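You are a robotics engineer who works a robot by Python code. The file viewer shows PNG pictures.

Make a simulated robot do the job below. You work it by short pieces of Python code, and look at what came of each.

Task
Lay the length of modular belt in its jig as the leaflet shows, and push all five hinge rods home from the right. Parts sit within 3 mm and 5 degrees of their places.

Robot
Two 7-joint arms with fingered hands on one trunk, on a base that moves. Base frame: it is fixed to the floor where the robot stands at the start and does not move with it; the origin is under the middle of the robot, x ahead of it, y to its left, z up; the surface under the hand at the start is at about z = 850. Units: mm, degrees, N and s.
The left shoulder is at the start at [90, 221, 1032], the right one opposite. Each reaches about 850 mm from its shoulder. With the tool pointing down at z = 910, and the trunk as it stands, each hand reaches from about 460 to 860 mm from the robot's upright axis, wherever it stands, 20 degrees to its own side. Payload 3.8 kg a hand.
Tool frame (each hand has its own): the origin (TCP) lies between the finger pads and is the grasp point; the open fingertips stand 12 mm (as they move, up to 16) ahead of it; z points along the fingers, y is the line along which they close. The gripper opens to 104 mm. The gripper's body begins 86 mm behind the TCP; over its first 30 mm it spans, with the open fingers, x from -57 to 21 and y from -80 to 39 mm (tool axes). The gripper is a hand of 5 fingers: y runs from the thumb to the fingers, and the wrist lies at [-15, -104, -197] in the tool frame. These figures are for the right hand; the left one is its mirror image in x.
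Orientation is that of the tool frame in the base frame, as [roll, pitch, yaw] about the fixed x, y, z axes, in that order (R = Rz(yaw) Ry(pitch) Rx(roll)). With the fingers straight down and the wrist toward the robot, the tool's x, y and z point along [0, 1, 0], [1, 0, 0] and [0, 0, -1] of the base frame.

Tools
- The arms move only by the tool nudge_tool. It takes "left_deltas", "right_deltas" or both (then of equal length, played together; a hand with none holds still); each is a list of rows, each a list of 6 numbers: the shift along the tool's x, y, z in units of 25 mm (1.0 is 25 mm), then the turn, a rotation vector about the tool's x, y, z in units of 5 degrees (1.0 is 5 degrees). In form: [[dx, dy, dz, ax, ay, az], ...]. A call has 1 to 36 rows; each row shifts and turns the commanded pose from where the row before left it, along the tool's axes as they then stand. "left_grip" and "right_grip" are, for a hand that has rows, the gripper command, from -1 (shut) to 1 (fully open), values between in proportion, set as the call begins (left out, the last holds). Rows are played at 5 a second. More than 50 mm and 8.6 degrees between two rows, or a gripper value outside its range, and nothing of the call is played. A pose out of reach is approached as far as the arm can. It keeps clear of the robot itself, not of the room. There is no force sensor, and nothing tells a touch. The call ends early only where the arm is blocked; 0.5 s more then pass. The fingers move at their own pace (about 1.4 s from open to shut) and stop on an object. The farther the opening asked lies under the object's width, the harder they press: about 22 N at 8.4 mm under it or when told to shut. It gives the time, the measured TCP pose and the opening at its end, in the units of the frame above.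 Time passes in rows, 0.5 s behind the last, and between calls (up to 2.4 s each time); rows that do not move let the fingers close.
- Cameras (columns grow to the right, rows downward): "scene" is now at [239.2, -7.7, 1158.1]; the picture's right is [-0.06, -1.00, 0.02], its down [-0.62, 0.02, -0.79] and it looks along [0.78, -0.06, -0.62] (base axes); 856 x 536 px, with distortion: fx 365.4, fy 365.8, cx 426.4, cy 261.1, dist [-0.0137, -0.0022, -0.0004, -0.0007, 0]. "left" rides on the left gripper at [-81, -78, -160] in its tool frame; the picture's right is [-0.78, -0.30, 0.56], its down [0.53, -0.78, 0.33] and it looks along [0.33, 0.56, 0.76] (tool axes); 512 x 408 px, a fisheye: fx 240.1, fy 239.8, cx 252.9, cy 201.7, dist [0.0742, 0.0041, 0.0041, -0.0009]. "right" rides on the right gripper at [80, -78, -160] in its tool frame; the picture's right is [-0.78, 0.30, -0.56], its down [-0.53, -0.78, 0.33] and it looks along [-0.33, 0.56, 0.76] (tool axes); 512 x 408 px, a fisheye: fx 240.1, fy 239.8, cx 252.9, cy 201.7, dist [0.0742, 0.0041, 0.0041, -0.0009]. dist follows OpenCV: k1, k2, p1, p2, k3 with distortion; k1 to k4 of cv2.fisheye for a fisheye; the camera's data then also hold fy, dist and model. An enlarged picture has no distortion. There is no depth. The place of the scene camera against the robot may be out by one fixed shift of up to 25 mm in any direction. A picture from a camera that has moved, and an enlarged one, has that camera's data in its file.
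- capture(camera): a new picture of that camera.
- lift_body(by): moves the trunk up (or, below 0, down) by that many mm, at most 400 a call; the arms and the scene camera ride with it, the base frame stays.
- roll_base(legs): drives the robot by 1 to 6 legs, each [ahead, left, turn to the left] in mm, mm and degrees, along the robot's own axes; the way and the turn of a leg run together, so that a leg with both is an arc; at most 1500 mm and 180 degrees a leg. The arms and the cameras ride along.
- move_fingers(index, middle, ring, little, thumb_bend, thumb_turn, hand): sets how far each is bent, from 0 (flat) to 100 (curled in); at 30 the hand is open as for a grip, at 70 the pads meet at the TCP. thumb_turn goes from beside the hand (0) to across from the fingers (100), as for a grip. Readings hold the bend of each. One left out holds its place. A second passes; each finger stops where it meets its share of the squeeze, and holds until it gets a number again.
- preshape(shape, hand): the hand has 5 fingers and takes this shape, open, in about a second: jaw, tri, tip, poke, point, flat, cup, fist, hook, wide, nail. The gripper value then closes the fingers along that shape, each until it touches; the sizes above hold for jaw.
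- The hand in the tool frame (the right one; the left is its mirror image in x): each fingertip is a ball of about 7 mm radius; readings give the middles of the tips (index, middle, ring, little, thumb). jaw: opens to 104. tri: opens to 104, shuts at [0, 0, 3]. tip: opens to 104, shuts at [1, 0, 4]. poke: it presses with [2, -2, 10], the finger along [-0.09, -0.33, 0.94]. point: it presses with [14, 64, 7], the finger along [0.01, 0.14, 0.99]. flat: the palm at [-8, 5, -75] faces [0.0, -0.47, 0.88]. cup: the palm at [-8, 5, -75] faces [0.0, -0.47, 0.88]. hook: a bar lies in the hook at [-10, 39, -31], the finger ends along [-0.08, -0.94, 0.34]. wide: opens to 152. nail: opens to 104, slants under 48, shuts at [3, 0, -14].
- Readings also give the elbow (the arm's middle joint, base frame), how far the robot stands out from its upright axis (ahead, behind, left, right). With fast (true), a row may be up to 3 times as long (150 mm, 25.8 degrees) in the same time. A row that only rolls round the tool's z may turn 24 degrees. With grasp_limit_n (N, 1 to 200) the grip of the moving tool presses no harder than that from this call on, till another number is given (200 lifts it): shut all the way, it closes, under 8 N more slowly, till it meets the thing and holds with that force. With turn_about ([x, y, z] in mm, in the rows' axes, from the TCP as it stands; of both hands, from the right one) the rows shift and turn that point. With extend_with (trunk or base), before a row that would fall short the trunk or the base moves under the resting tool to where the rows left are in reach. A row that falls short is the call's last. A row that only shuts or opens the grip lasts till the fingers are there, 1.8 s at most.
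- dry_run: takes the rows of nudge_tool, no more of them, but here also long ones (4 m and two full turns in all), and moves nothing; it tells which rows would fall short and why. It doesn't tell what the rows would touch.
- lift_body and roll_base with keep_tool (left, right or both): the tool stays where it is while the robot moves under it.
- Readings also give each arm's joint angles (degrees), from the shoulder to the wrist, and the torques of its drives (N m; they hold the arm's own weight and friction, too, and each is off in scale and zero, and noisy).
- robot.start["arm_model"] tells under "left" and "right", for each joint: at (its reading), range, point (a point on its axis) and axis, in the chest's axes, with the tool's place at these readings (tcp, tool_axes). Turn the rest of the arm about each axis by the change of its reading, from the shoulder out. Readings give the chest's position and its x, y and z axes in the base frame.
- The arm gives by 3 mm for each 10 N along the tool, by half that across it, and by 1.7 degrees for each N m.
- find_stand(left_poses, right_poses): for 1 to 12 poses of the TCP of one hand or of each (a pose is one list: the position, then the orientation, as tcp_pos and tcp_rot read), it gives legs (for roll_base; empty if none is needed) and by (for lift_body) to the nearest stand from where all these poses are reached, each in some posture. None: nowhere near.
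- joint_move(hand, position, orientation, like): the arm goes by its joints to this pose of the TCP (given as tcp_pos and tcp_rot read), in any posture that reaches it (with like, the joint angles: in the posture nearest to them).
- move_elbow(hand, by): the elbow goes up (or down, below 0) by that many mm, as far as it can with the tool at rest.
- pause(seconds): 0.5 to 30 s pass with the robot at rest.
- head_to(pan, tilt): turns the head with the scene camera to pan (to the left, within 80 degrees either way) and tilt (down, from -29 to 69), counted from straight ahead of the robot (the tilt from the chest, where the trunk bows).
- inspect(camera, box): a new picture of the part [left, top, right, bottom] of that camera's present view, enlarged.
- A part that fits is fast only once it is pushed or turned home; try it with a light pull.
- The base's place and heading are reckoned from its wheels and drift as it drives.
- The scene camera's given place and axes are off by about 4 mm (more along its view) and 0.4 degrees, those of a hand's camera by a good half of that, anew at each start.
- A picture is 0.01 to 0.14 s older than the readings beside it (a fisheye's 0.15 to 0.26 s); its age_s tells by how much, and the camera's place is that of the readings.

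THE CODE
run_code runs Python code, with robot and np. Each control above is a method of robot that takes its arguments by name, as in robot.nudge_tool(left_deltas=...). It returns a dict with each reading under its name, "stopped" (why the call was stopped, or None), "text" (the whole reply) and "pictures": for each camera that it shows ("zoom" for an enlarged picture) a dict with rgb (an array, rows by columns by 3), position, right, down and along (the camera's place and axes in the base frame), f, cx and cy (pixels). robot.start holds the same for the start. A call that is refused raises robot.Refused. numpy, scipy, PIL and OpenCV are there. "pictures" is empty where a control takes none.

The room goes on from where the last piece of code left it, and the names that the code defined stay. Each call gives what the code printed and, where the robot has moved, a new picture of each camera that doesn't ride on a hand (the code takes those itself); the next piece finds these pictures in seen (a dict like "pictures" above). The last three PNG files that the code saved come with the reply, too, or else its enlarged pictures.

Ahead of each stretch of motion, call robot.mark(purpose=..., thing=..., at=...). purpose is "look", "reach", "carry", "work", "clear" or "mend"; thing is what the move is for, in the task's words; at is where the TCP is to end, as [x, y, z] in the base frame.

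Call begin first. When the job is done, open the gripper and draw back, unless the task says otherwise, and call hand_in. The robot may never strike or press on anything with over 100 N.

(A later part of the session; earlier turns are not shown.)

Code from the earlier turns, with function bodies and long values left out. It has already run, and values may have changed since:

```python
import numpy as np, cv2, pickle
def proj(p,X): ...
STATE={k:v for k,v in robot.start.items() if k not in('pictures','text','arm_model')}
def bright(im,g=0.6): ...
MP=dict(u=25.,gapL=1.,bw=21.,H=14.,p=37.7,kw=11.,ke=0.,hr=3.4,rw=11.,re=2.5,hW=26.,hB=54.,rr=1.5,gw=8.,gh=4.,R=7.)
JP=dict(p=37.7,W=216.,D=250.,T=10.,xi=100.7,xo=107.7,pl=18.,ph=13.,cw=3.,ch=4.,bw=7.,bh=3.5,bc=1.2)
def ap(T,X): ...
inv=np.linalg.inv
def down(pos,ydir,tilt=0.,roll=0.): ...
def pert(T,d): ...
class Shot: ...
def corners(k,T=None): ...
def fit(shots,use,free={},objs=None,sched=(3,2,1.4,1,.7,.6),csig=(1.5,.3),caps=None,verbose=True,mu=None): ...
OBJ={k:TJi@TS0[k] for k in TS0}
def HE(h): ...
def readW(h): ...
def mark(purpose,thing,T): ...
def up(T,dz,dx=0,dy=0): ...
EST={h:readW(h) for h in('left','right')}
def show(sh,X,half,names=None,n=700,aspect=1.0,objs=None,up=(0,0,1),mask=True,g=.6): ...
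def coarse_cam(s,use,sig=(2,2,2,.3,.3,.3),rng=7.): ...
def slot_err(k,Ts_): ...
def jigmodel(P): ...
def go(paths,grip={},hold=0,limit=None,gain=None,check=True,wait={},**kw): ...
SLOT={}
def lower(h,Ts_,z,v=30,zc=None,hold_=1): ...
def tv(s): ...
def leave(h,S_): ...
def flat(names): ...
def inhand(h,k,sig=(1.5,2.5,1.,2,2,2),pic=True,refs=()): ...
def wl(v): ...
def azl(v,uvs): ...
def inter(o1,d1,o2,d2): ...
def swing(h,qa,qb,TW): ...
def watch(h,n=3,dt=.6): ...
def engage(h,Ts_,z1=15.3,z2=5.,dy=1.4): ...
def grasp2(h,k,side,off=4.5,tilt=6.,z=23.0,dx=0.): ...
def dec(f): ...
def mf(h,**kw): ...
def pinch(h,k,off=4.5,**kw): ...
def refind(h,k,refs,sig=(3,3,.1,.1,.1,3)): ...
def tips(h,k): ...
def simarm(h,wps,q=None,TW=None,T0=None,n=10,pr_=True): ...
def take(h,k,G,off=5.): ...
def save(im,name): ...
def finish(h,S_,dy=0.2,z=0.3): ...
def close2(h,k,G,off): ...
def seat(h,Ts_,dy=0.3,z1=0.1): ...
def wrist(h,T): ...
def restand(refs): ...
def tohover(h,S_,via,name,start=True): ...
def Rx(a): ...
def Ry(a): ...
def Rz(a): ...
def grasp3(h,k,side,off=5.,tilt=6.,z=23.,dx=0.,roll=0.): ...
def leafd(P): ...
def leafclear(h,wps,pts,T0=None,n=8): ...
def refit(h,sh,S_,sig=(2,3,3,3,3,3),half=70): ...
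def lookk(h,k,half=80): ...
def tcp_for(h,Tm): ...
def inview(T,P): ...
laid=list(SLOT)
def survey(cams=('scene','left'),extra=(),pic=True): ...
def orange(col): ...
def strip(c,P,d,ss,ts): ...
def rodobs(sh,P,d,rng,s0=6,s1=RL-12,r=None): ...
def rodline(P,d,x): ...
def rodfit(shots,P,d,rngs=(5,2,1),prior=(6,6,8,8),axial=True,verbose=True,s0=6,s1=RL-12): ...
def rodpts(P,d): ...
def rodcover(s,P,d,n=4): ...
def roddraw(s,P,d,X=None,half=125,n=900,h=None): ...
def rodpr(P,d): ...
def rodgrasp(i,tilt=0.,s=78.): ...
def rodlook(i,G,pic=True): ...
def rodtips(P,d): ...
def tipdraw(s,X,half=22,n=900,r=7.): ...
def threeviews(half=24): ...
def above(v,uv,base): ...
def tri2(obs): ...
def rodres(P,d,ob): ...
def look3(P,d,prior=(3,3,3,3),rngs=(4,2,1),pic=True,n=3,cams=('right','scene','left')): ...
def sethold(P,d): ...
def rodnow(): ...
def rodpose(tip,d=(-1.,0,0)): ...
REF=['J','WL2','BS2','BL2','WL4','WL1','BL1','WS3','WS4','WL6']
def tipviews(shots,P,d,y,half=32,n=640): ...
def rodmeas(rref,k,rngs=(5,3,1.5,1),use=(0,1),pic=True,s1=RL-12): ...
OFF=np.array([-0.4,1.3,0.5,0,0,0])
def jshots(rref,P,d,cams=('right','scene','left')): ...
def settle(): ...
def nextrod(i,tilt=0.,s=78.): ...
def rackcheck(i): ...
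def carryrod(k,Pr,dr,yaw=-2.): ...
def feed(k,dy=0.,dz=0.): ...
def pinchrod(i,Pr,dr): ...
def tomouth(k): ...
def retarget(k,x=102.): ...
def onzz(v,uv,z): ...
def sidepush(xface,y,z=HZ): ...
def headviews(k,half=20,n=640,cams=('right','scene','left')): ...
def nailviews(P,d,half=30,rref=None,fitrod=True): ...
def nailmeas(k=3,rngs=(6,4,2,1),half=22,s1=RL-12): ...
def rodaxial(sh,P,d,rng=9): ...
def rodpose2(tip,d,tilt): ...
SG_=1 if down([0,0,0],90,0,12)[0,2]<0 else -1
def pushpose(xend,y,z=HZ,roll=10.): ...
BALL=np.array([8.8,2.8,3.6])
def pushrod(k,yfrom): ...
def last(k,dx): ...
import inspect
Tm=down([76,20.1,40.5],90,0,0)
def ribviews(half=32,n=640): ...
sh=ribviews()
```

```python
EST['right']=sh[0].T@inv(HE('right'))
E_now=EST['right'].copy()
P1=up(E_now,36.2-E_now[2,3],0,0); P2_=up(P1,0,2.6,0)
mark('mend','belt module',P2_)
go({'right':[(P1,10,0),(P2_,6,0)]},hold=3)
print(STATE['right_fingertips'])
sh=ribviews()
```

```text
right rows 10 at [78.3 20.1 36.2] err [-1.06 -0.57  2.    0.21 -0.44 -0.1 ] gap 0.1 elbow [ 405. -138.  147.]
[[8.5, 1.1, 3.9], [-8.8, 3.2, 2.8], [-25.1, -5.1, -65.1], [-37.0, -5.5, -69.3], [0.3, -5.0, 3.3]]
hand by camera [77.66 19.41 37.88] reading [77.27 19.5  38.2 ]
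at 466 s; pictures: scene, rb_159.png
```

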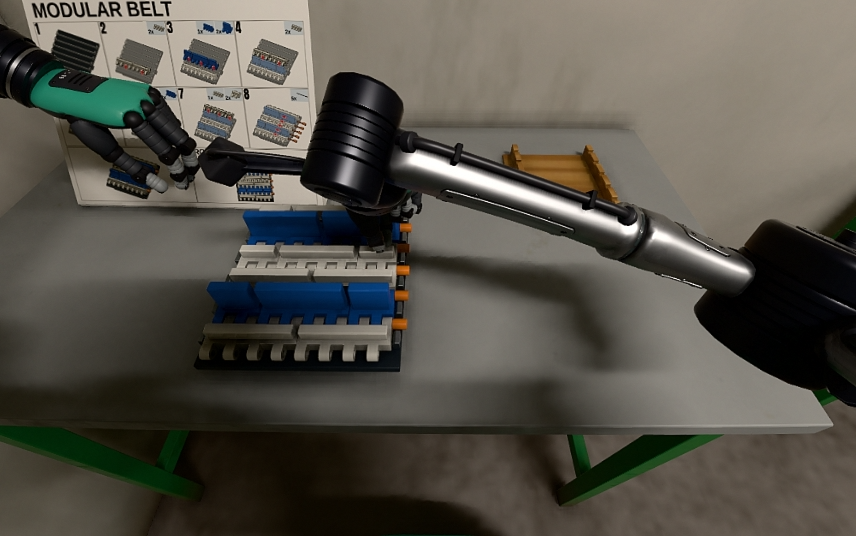

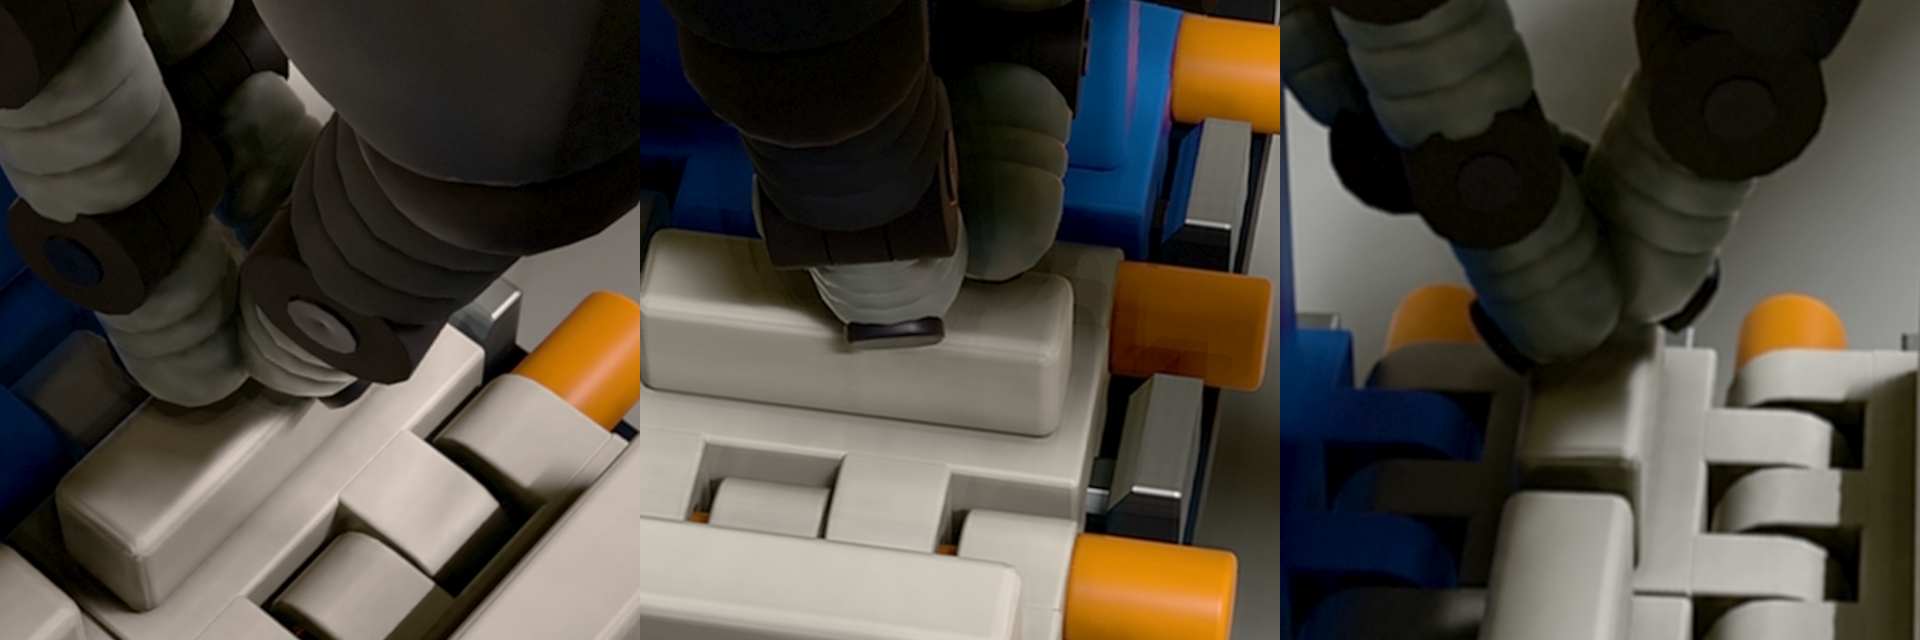

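```python
s=Shot('left')
for j in REF: s.cover(corners(j),tile=(135,135))
coarse_cam(s,REF); fit([s],REF,sched=(1,.7,.5),verbose=False)
X=np.array([76.,30,50]); s.cover(np.array([X+[a,b,c] for a in(-10,30) for b in(-50,0,50) for c in(-40,0,50)]))
v1=s.view(X,55,900); 
X=np.array([70.,19,29]); s.cover(np.array([X+[a,b,c] for a in(-10,10) for b in(-15,15) for c in(-10,10)]))
v2=s.view(X,16,900)
save(np.hstack([bright(v1['rgb'],.55),bright(v2['rgb'],.5)]),'w.png')
print(STATE['right_bend'],STATE.get('right_torques'),[k for k in STATE])
```

```text
[70.0, 71.0, 100.0, 100.0, 70.0, 100.0] None ['stopped', 'time_s', 'left_tcp_pos', 'left_tcp_rot', 'left_finger_gap', 'left_shape', 'left_bend', 'left_fingertips', 'left_joint angles', 'left_joint torques', 'left_elbow', 'right_tcp_pos', 'right_tcp_rot', 'right_finger_gap', 'right_shape', 'right_bend', 'right_fingertips', 'right_joint angles', 'right_joint torques', 'right_elbow', 'trunk travel left (down, up)', 'robot x, y, heading', 'stands out', 'chest position', 'chest axes', 'head pan, tilt', "left joints allow a turn about the tool's z of", "right joints allow a turn about the tool's z of", 'taken']
at 466 s; pictures: w_160.png
```

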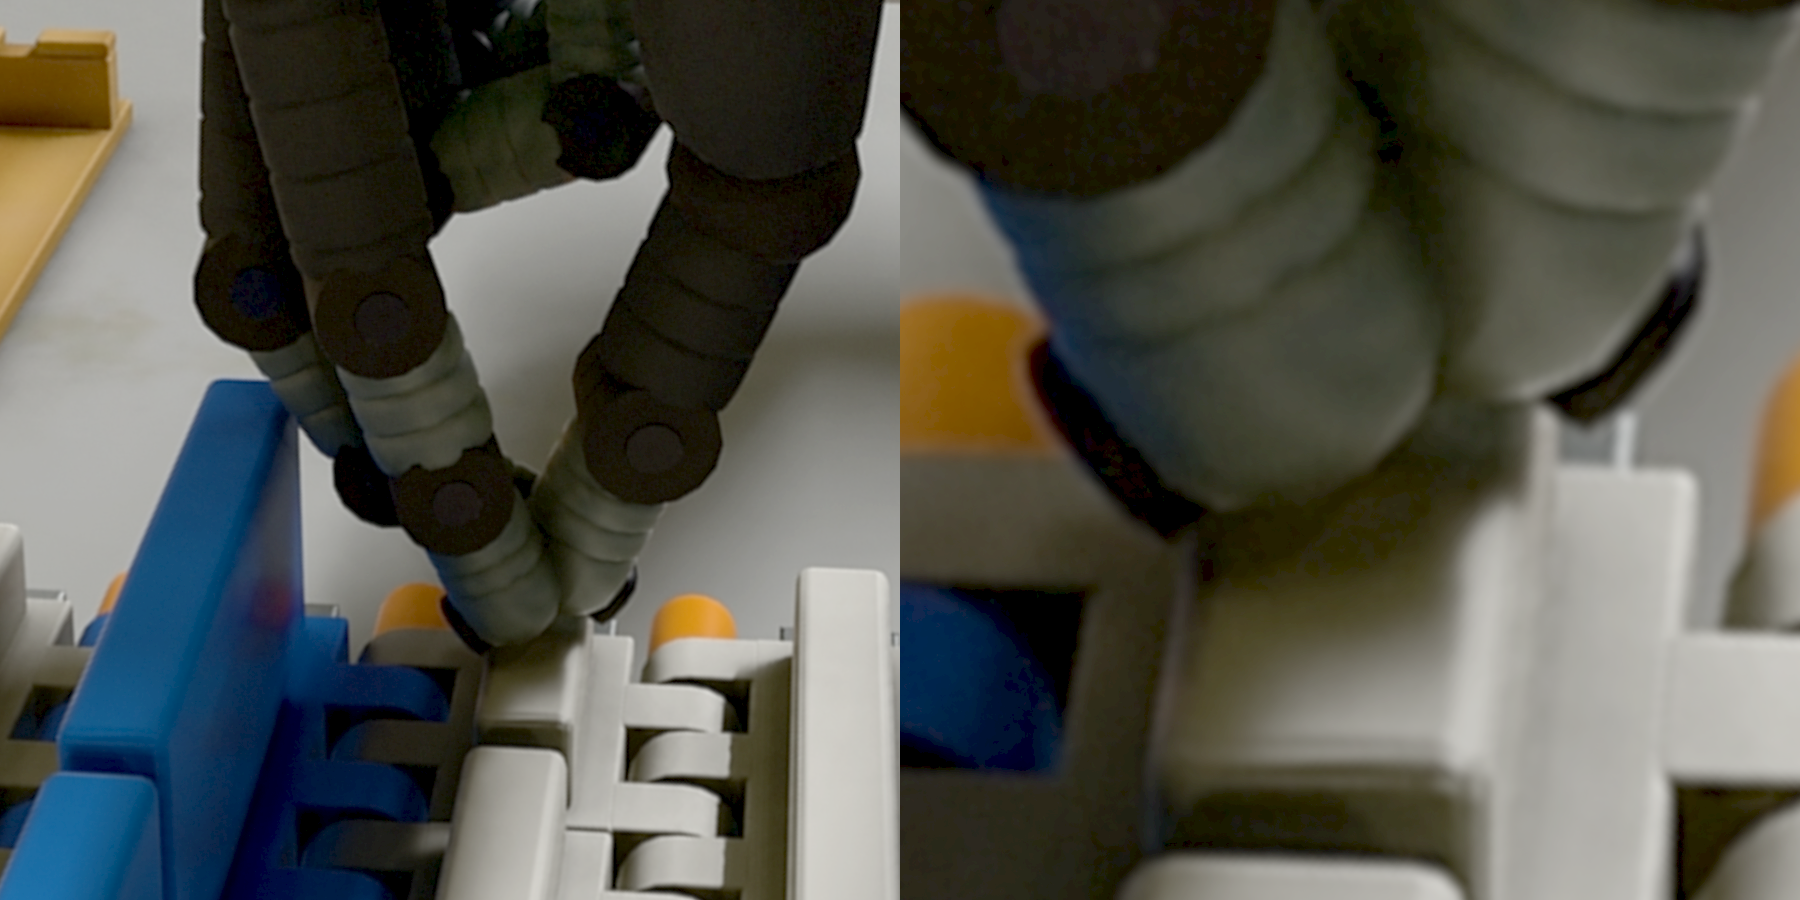

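```python
IDX=np.array([8.8,2.0,3.6])
tl=10 if down([0,0,0],90,10,0)[1,2]>0 else -10
def ribpose(b):
    T=down([0,0,0],90,tl,-SG_*12); T[:3,3]=np.array(b,float)-T[:3,:3]@IDX; return T
T=ribpose([68,19.6,32.2]); print(T.round(2))
assert T[1,2]>0.1 and T[0,2]>0.1
# the arm is being held up by the contact: keep the commanded pose as the start (EST unchanged)
mark('mend','belt module',ribpose([70.6,19.6,32.2]))
go({'right':[(ribpose([68,19.6,37.5]),25,1),(ribpose([68,19.6,35.5]),15,0)]},hold=3)
print(STATE['right_fingertips'])
sh=ribviews()
Tc=sh[0].T@inv(HE('right')); print('index ball',ap(Tc,np.array(STATE['right_fingertips'][0])).round(2),'thumb',ap(Tc,np.array(STATE['right_fingertips'][4])).round(2))
s=sh[2]; X=np.array([76.,30,50]); s.cover(np.array([X+[a,b,c] for a in(-10,30) for b in(-50,0,50) for c in(-40,0,50)])); save(bright(s.view(X,55,700)['rgb'],.55),'w.png')
```

```text
[[-0.98  0.    0.21 75.86]
 [ 0.04  0.98  0.17 16.7 ]
 [-0.2   0.17 -0.96 37.12]
 [ 0.    0.    0.    1.  ]]
right rows 21 at [75.9 16.7 40.4] err [-0.38 -1.13 -1.42  0.08  0.01  0.04] gap 0.1 elbow [ 372. -132.  160.]
[[8.0, 2.6, 4.1], [-8.8, 3.7, 2.8], [-25.1, -5.1, -65.1], [-37.0, -5.5, -69.3], [0.3, -5.0, 3.3]]
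hand by camera [75.41 16.3  39.89] reading [75.48 15.57 39.  ]
index ball [68.43 19.84 34.75] thumb [75.82 11.96 35.77]
at 470 s; pictures: scene, rb_161.png, w_162.png
```

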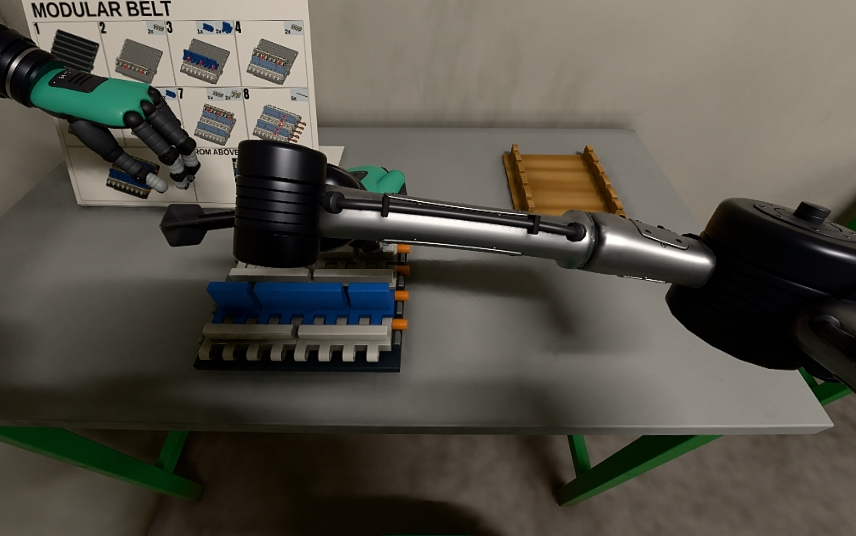

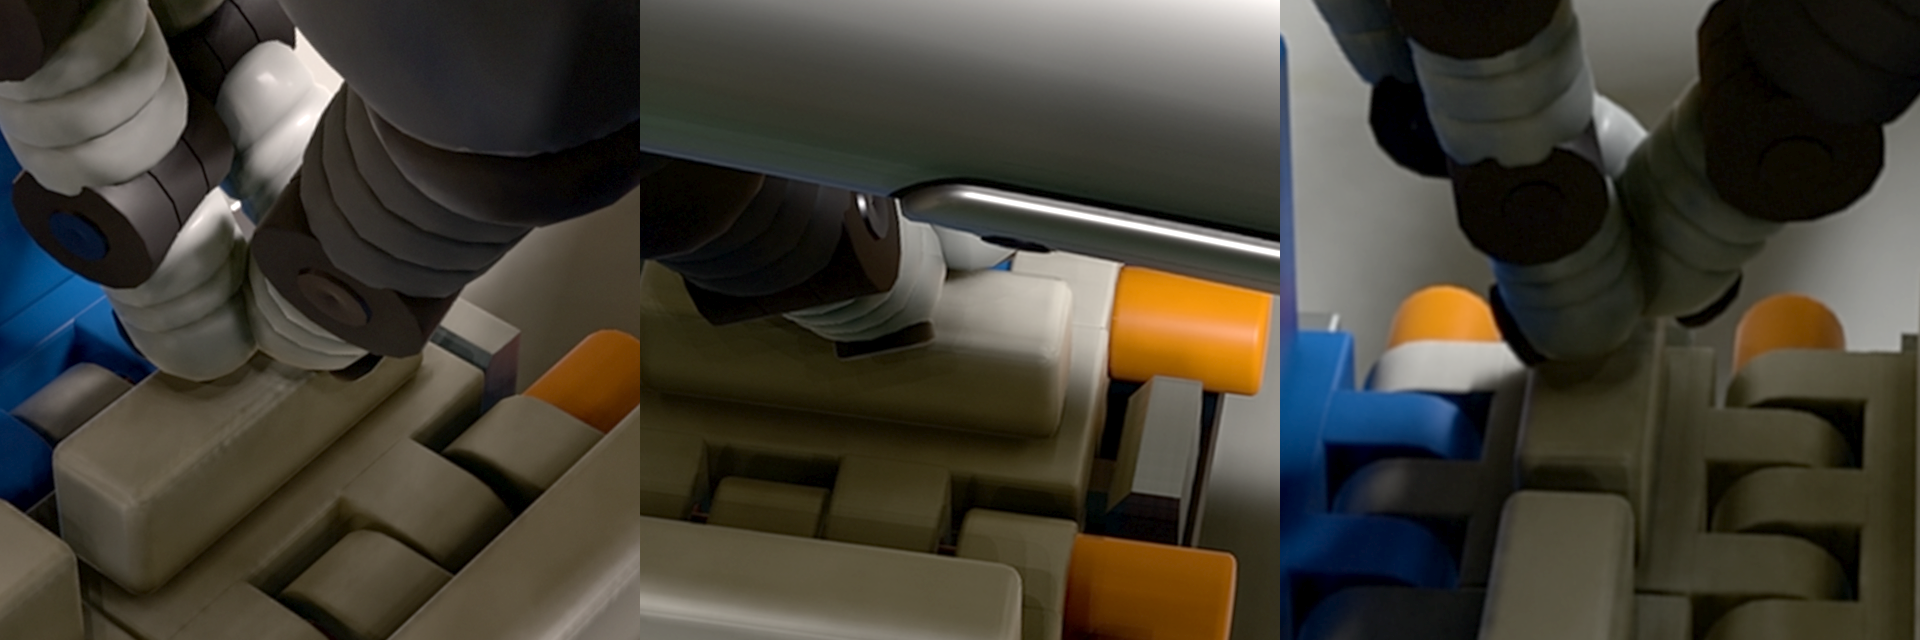

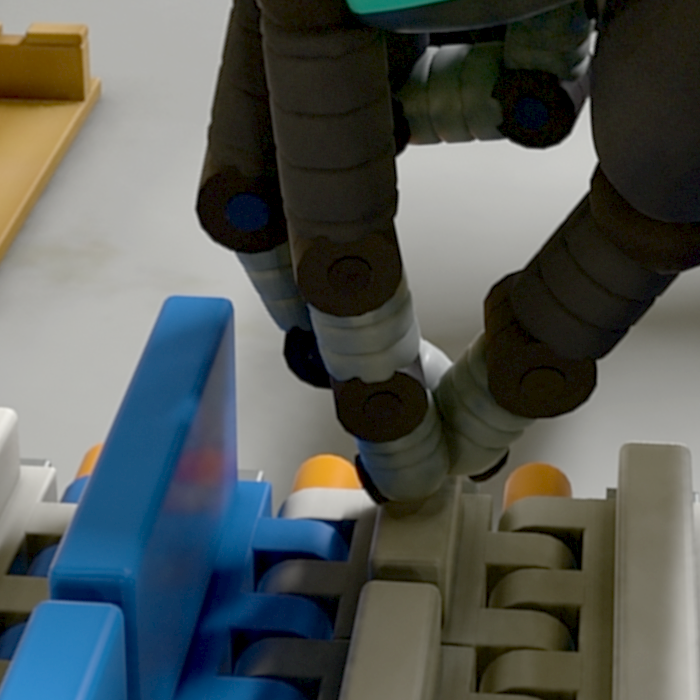

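```python
EST['right']=sh[0].T@inv(HE('right'))
P1=up(EST['right'].copy(),-2.5,0,0.8); P2_=up(P1,0,3.0,0)
mark('mend','belt module',P2_)
go({'right':[(P1,10,0),(P2_,6,0)]},hold=3)
print(STATE['right_fingertips'])
sh=ribviews()
Tc=sh[0].T@inv(HE('right')); print('index ball',ap(Tc,np.array(STATE['right_fingertips'][0])).round(2),'thumb',ap(Tc,np.array(STATE['right_fingertips'][4])).round(2))
```

```text
right rows 9 at [78.4 17.1 37.4] err [-0.21 -0.25  1.71 -0.02  0.12 -0.08] gap 0.1 elbow [ 375. -131.  158.]
[[8.0, 2.6, 4.1], [-8.8, 3.7, 2.8], [-25.1, -5.1, -65.1], [-37.0, -5.5, -69.3], [0.3, -5.0, 3.3]]
hand by camera [78.12 16.56 39.29] reading [78.2  16.85 39.1 ]
index ball [71.14 20.11 34.17] thumb [78.52 12.22 35.17]
at 472 s; pictures: scene, rb_163.png
```

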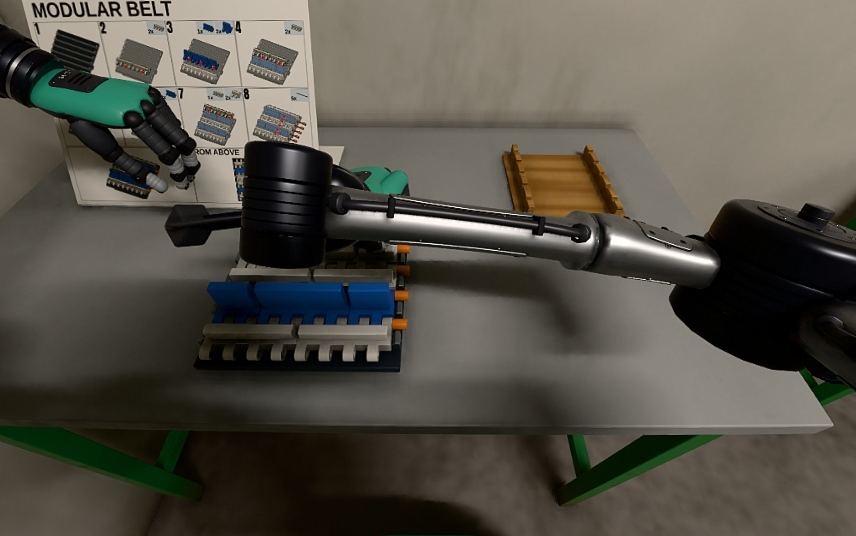

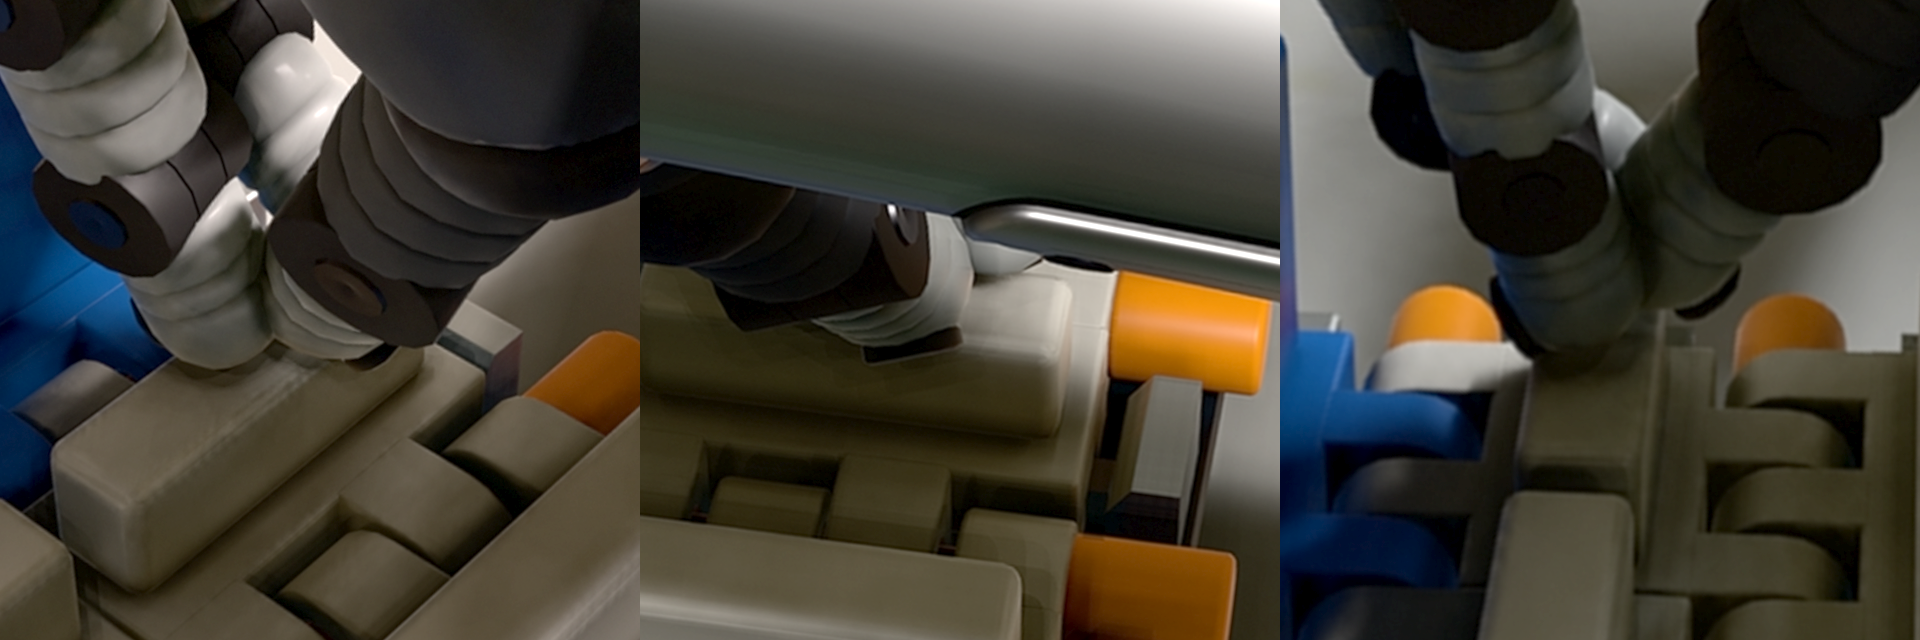

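```python
X=np.array([71.,21,28]); ims=[]
for s in (sh[0],sh[2]):
    s.cover(np.array([X+[a,b,c] for a in(-10,10) for b in(-12,12) for c in(-8,10)]),tile=(70,70))
    v=s.view(X,13,900); im=bright(v['rgb'],.45).copy()
    for yy in (13.0,18.8,24.6):
        q=proj(v,np.array([[x_,yy,27.0] for x_ in np.arange(53,94,2.)]))
        for p in q: cv2.circle(im,tuple(np.round(p).astype(int)),2,(255,0,0),-1)
    q=proj(v,np.array([[71.14,20.11,27.0]]))[0]; cv2.circle(im,tuple(np.round(q).astype(int)),5,(0,255,255),1)
    ims.append(im)
save(np.hstack(ims),'w.png')
```

```text
at 472 s; pictures: w_164.png
```

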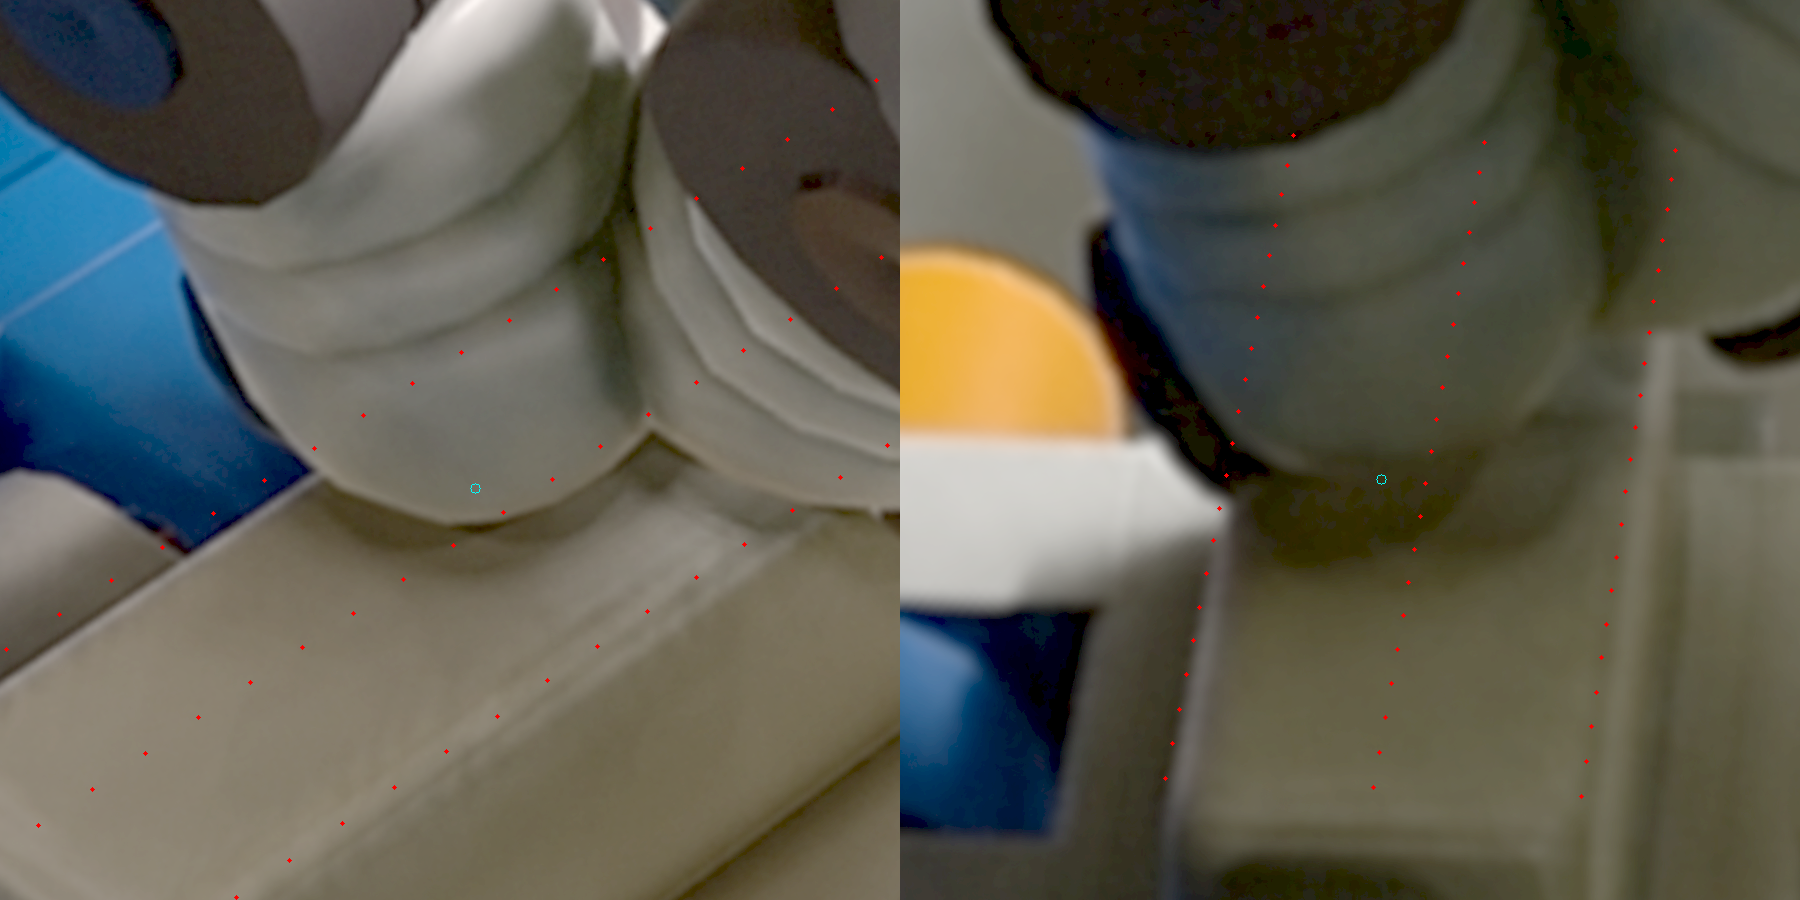

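```python
P1=up(EST['right'].copy(),-0.5,0,1.9); P2_=up(P1,0,3.0,0)
mark('mend','belt module',P2_)
go({'right':[(P1,6,0),(P2_,6,0)]},hold=3)
print(STATE['right_fingertips'])
sh=ribviews()
Tc=sh[0].T@inv(HE('right')); print('index ball',ap(Tc,np.array(STATE['right_fingertips'][0])).round(2),'thumb',ap(Tc,np.array(STATE['right_fingertips'][4])).round(2))
```

```text
right rows 10 at [81.4 19.  36.9] err [ 0.03 -0.32  1.81 -0.12  0.03 -0.1 ] gap 0.1 elbow [ 379. -132.  161.]
[[8.0, 2.6, 4.1], [-8.8, 3.7, 2.8], [-25.1, -5.1, -65.1], [-37.0, -5.5, -69.3], [0.3, -5.0, 3.3]]
hand by camera [81.29 18.19 37.65] reading [81.44 18.68 38.7 ]
index ball [74.31 21.74 32.52] thumb [81.69 13.85 33.54]
at 474 s; pictures: scene, rb_165.png
```

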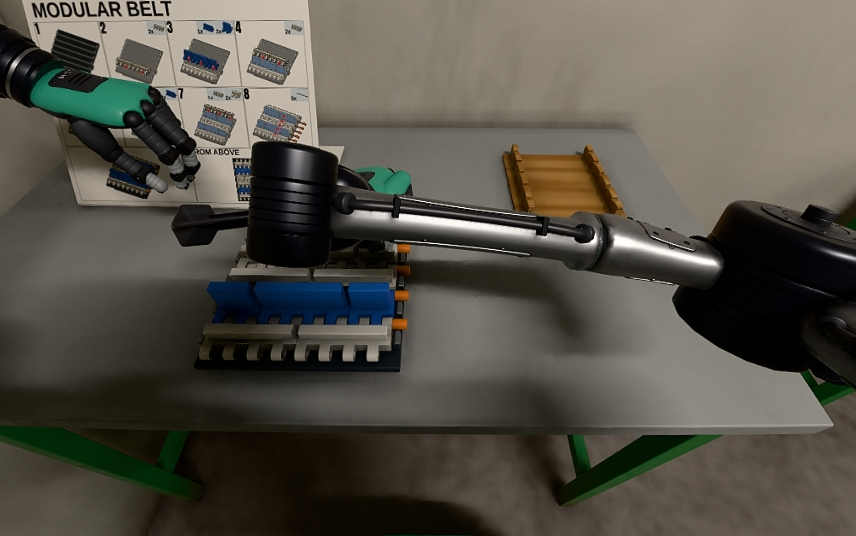

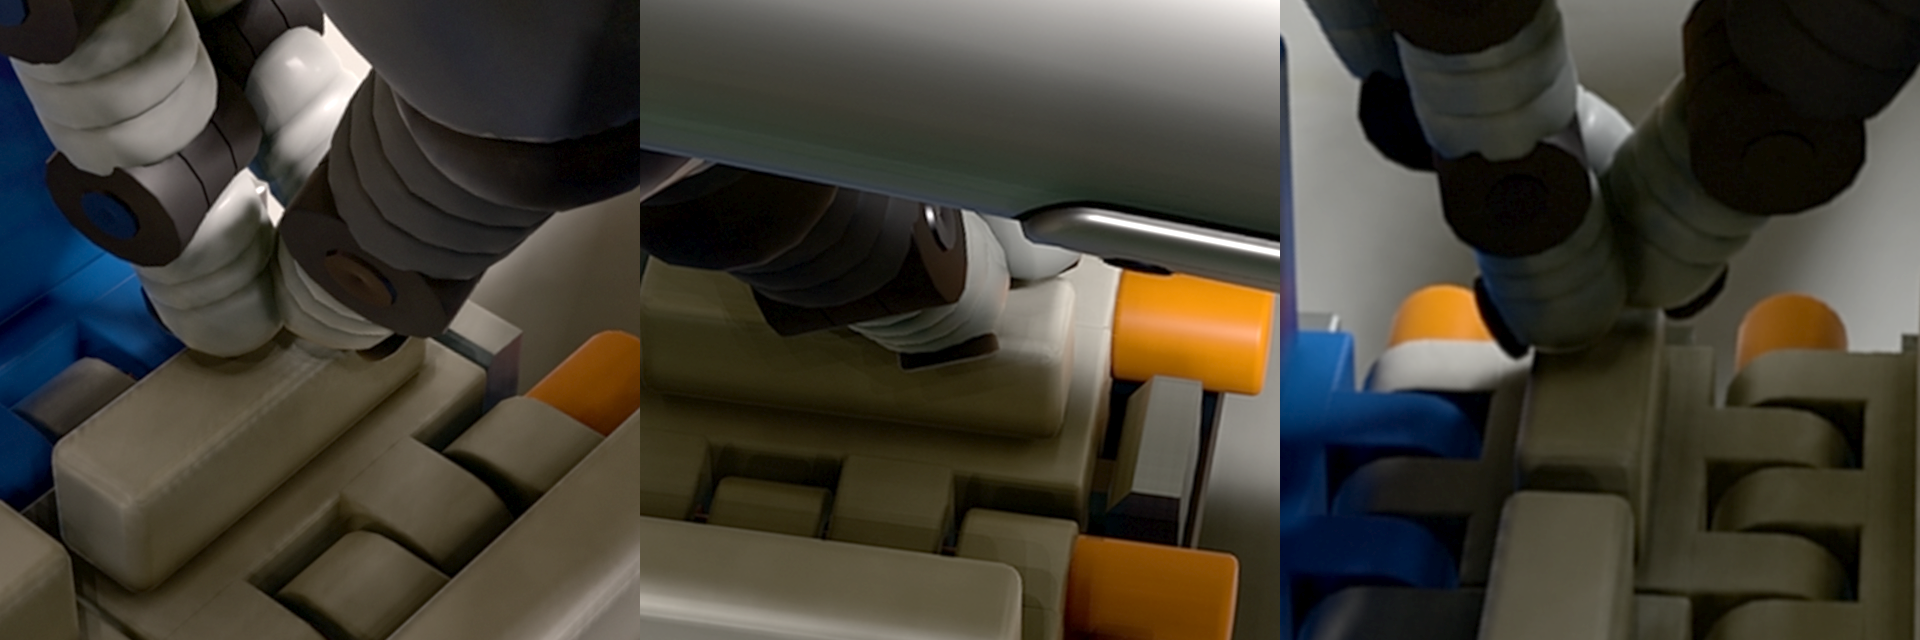

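```python
P1=up(EST['right'].copy(),-1.2,0,0); P2_=up(P1,0,3.0,0)
mark('mend','belt module',P2_)
go({'right':[(P1,6,0),(P2_,6,0)]},hold=3)
print(STATE['right_fingertips'])
sh=ribviews()
Tc=sh[0].T@inv(HE('right')); print('index ball',ap(Tc,np.array(STATE['right_fingertips'][0])).round(2),'thumb',ap(Tc,np.array(STATE['right_fingertips'][4])).round(2))
```

```text
right rows 9 at [84.4 19.  35.7] err [-0.54 -1.67  0.41 -0.22  0.03 -0.13] gap 0.1 elbow [ 383. -133.  158.]
[[8.0, 2.6, 4.1], [-9.2, 3.1, 2.9], [-25.1, -5.1, -65.1], [-37.0, -5.5, -69.3], [-0.2, -5.3, 3.2]]
hand by camera [84.07 18.5  37.56] reading [83.87 17.34 36.1 ]
index ball [77.09 22.04 32.43] thumb [84.94 13.82 33.59]
at 476 s; pictures: scene, rb_166.png
```

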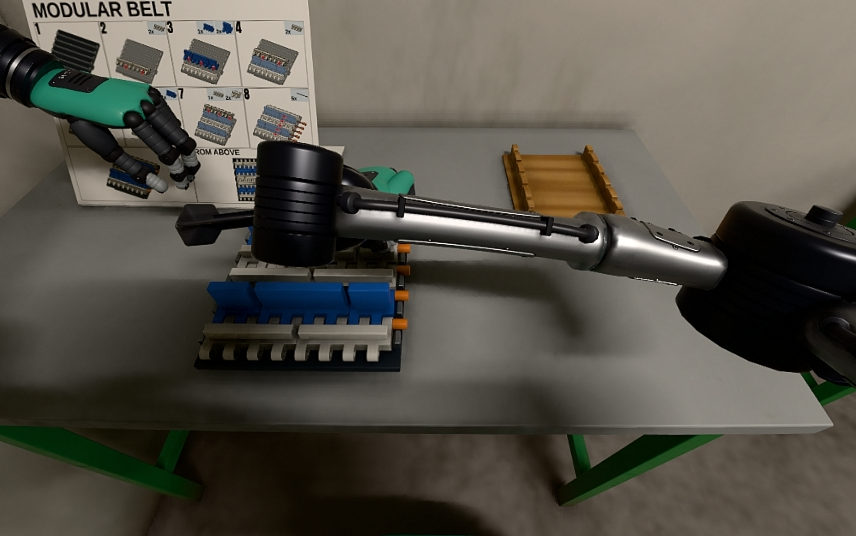

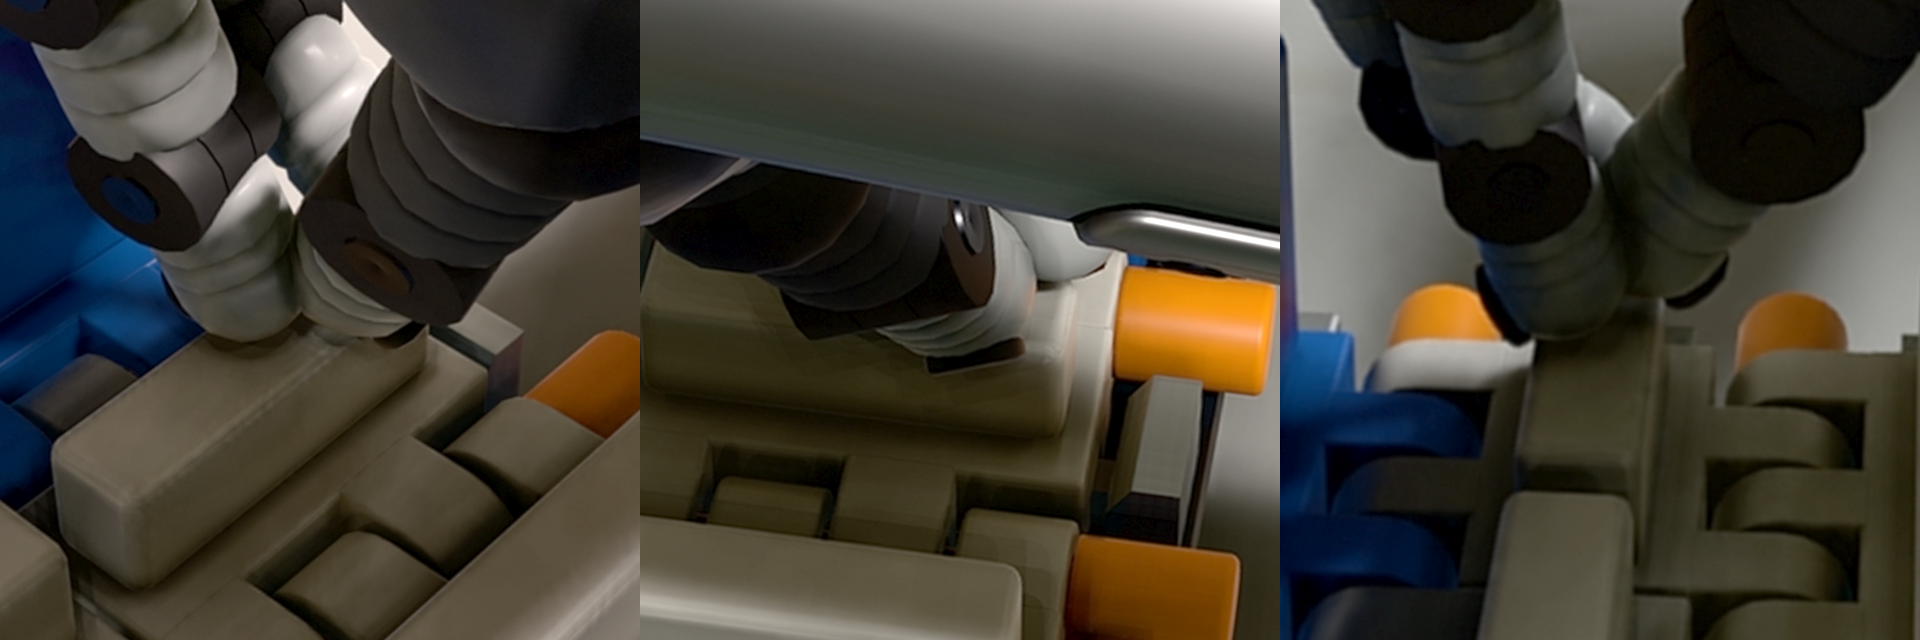

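```python
def remeasure(sh,names=('WS4','WL5','BL2','WL4')):
    for s in (sh[0],sh[2]):
        for j in names: s.cover(corners(j),tile=(135,135))
    fr={k:[1.,.5,.5,.6,.4,1.] for k in names}
    fit([sh[0],sh[2]],['J']+laid,free=fr,sched=(1.2,1,.7,.5,.4),verbose=False)
    for k in names: print(k,'x %.2f'%OBJ[k][0,3],slot_err(k,SLOT[k]))
remeasure(sh)
save(show(sh[0],[75,19,15],45,n=900,aspect=1.),'w.png')
```

```text
WS4 x 73.69 [-1.61 -0.1   0.52 -0.05 -0.01  0.64]
WL5 x -1.24 [-1.34 -0.22  0.42 -0.02  0.06  0.15]
BL2 x 49.15 [-1.1  -0.1   0.42  0.06 -0.03  0.26]
WL4 x 49.37 [-0.78 -0.08  0.44 -0.12  0.03  0.41]
at 476 s; pictures: w_167.png
```

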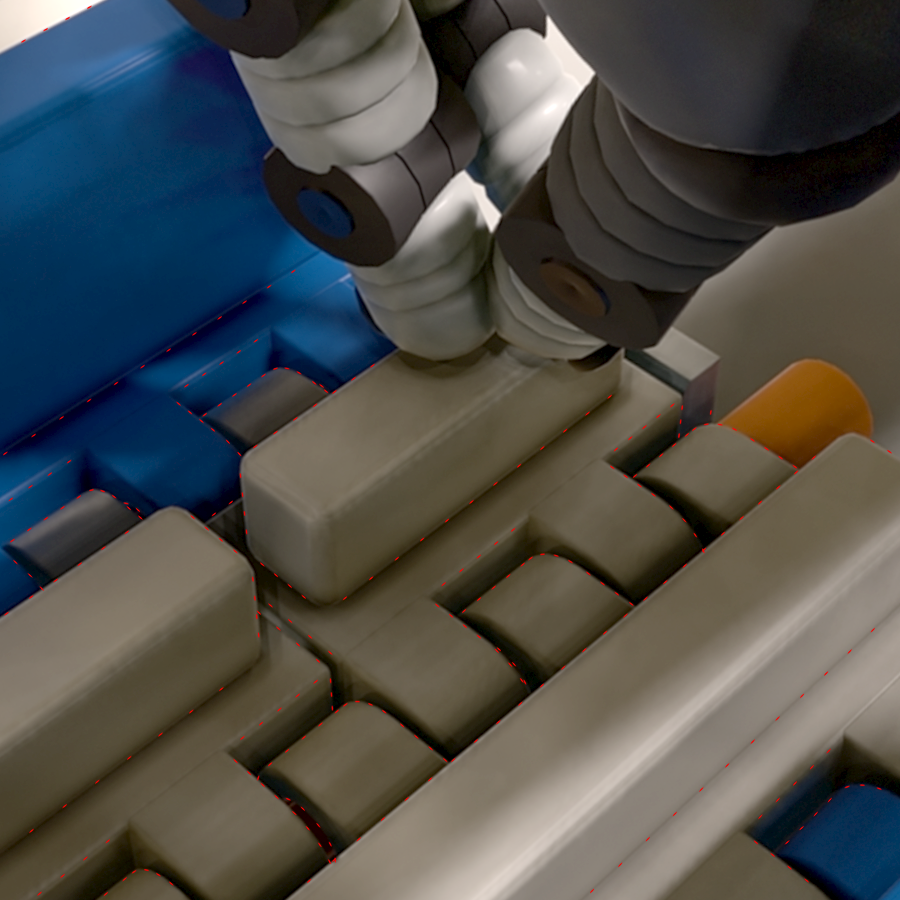

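```python
IDX=np.array([8.0,2.6,4.1])
def ribpose(b,lean=18):
    T=down([0,0,0],90,tl,-SG_*lean); T[:3,3]=np.array(b,float)-T[:3,:3]@IDX; return T
mark('mend','belt module',ribpose([48.9,22.2,34]))
go({'right':[(ribpose([76,22.2,37.5],12),30,2),(ribpose([50,22.2,37.5]),50,2),(ribpose([48.9,22.2,34]),20,0)]},hold=3)
def handfix():
    s=Shot('right'); s.T=pert(readW('right'),OFF)@HE('right'); s.T0=s.T.copy(); ref=['J','WL4','BL2','WL5','BS2','WL3','BL3']
    for j in ref[1:]+['WS4']: s.cover(corners(j))
    fit([s],ref,sched=(3,2,1.2,.7,.5),verbose=False)
    Tc=s.T@inv(HE('right')); print('hand',Tc[:3,3].round(2),'index ball',ap(Tc,np.array(STATE['right_fingertips'][0])).round(2),'thumb',ap(Tc,np.array(STATE['right_fingertips'][4])).round(2))
    fit([s],ref+['WS4'],free={'WS4':[1.5,.3,.1,.2,.2,.6]},sched=(2,1.2,.7,.5,.4),verbose=False); print('WS4',OBJ['WS4'][:3,3].round(2),slot_err('WS4',SLOT['WS4']))
    l=Shot('left')
    for j in REF: l.cover(corners(j),tile=(135,135))
    coarse_cam(l,REF); fit([l],REF,sched=(1,.7,.5),verbose=False)
    X=np.array([52.,25,34]); l.cover(np.array([X+[a,b,c] for a in(-10,20) for b in(-35,0,35) for c in(-25,25)]))
    save(np.hstack([bright(show(s,[55,19,24],28,n=800,aspect=1.),.7),bright(l.view(X,32,800)['rgb'],.55)]),'w.png')
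    return s,l,Tc
s,l,Tc=handfix()
```

```text
right rows 9 at [55.2 18.5 39.8] err [-0.04 -0.37 -1.02 -0.39 -0.16  0.12] gap 0.1 elbow [ 333. -129.  173.]
hand [55.12 18.98 40.06] index ball [47.52 22.74 33.9 ] thumb [55.66 14.7  35.44]
WS4 [73.42 18.98  0.53] [-1.88 -0.02  0.53 -0.06 -0.02  0.64]
at 478 s; pictures: scene, w_168.png
```

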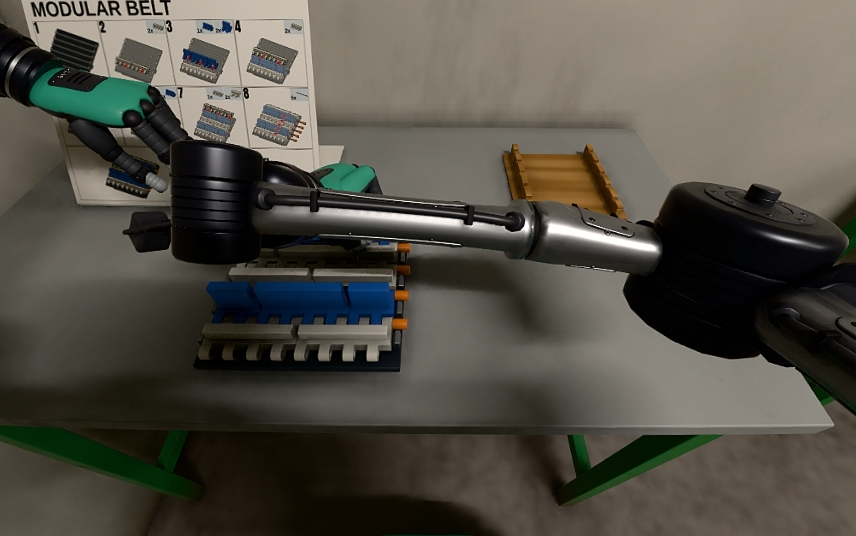

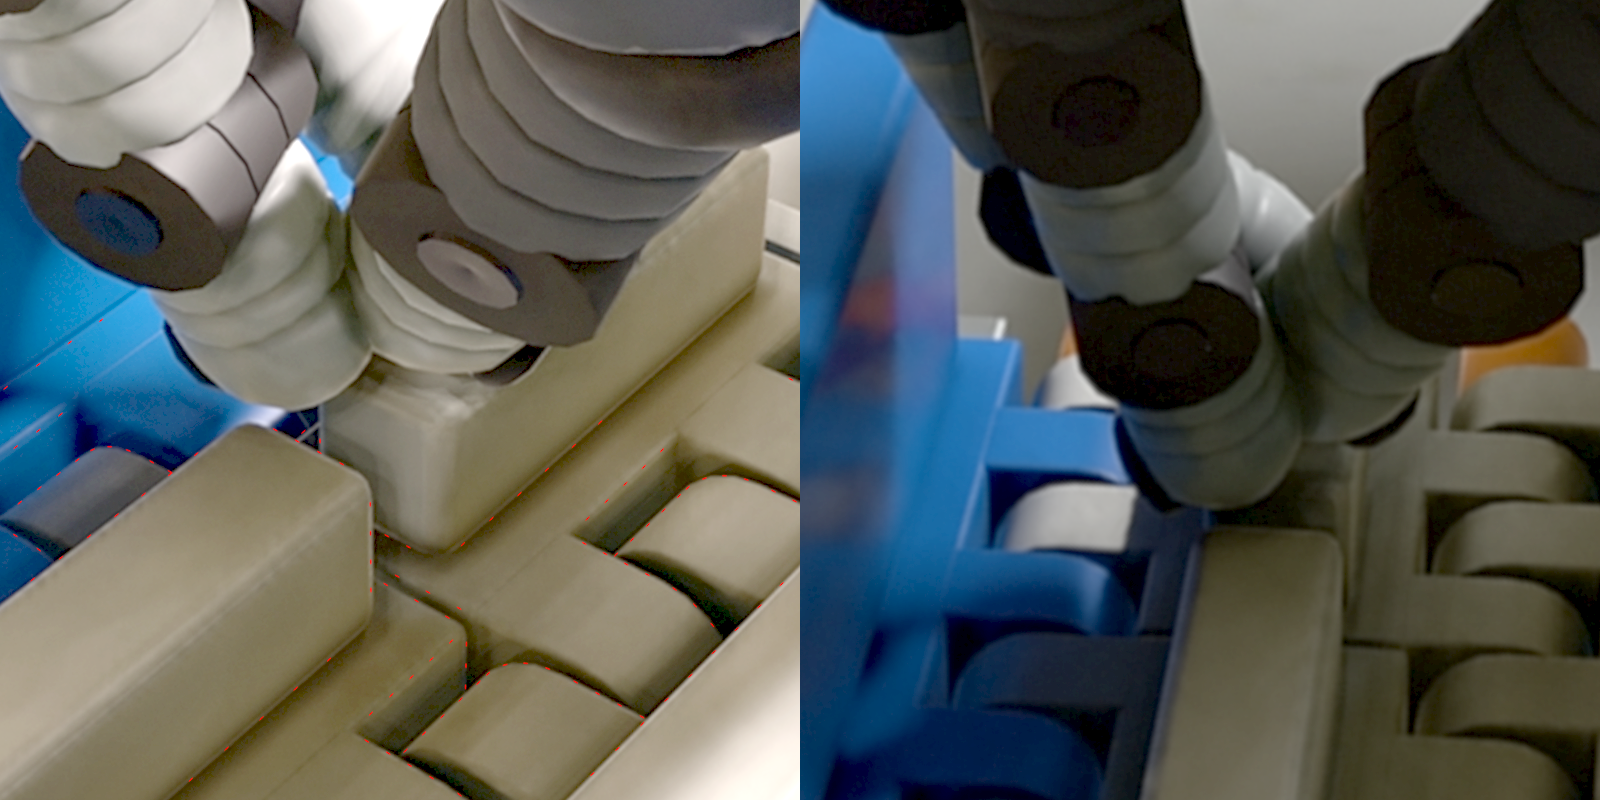

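```python
EST['right']=Tc.copy(); b=ap(Tc,np.array(STATE['right_fingertips'][0]))
def at(bb): 
    T=Tc.copy(); T[:3,3]+=np.array(bb)-b; return T
mark('mend','belt module',at([51.0,22.0,31.0]))
go({'right':[(at([48.7,22.0,33.]),8,0.3),(at([48.8,22.0,31.0]),8,0),(at([51.0,22.0,31.0]),6,0)]},hold=3)
s,l,Tc=handfix()
```

```text
right rows 9 at [58.6 18.2 37.2] err [-0.06 -0.5   0.15 -0.11  0.13 -0.13] gap 0.1 elbow [ 337. -131.  172.]
hand [58.4  18.28 37.55] index ball [50.78 22.03 31.41] thumb [58.93 14.   32.93]
WS4 [75.36 19.11  0.54] [ 0.06  0.11  0.54 -0.07  0.04  0.51]
at 480 s; pictures: scene, w_169.png
```

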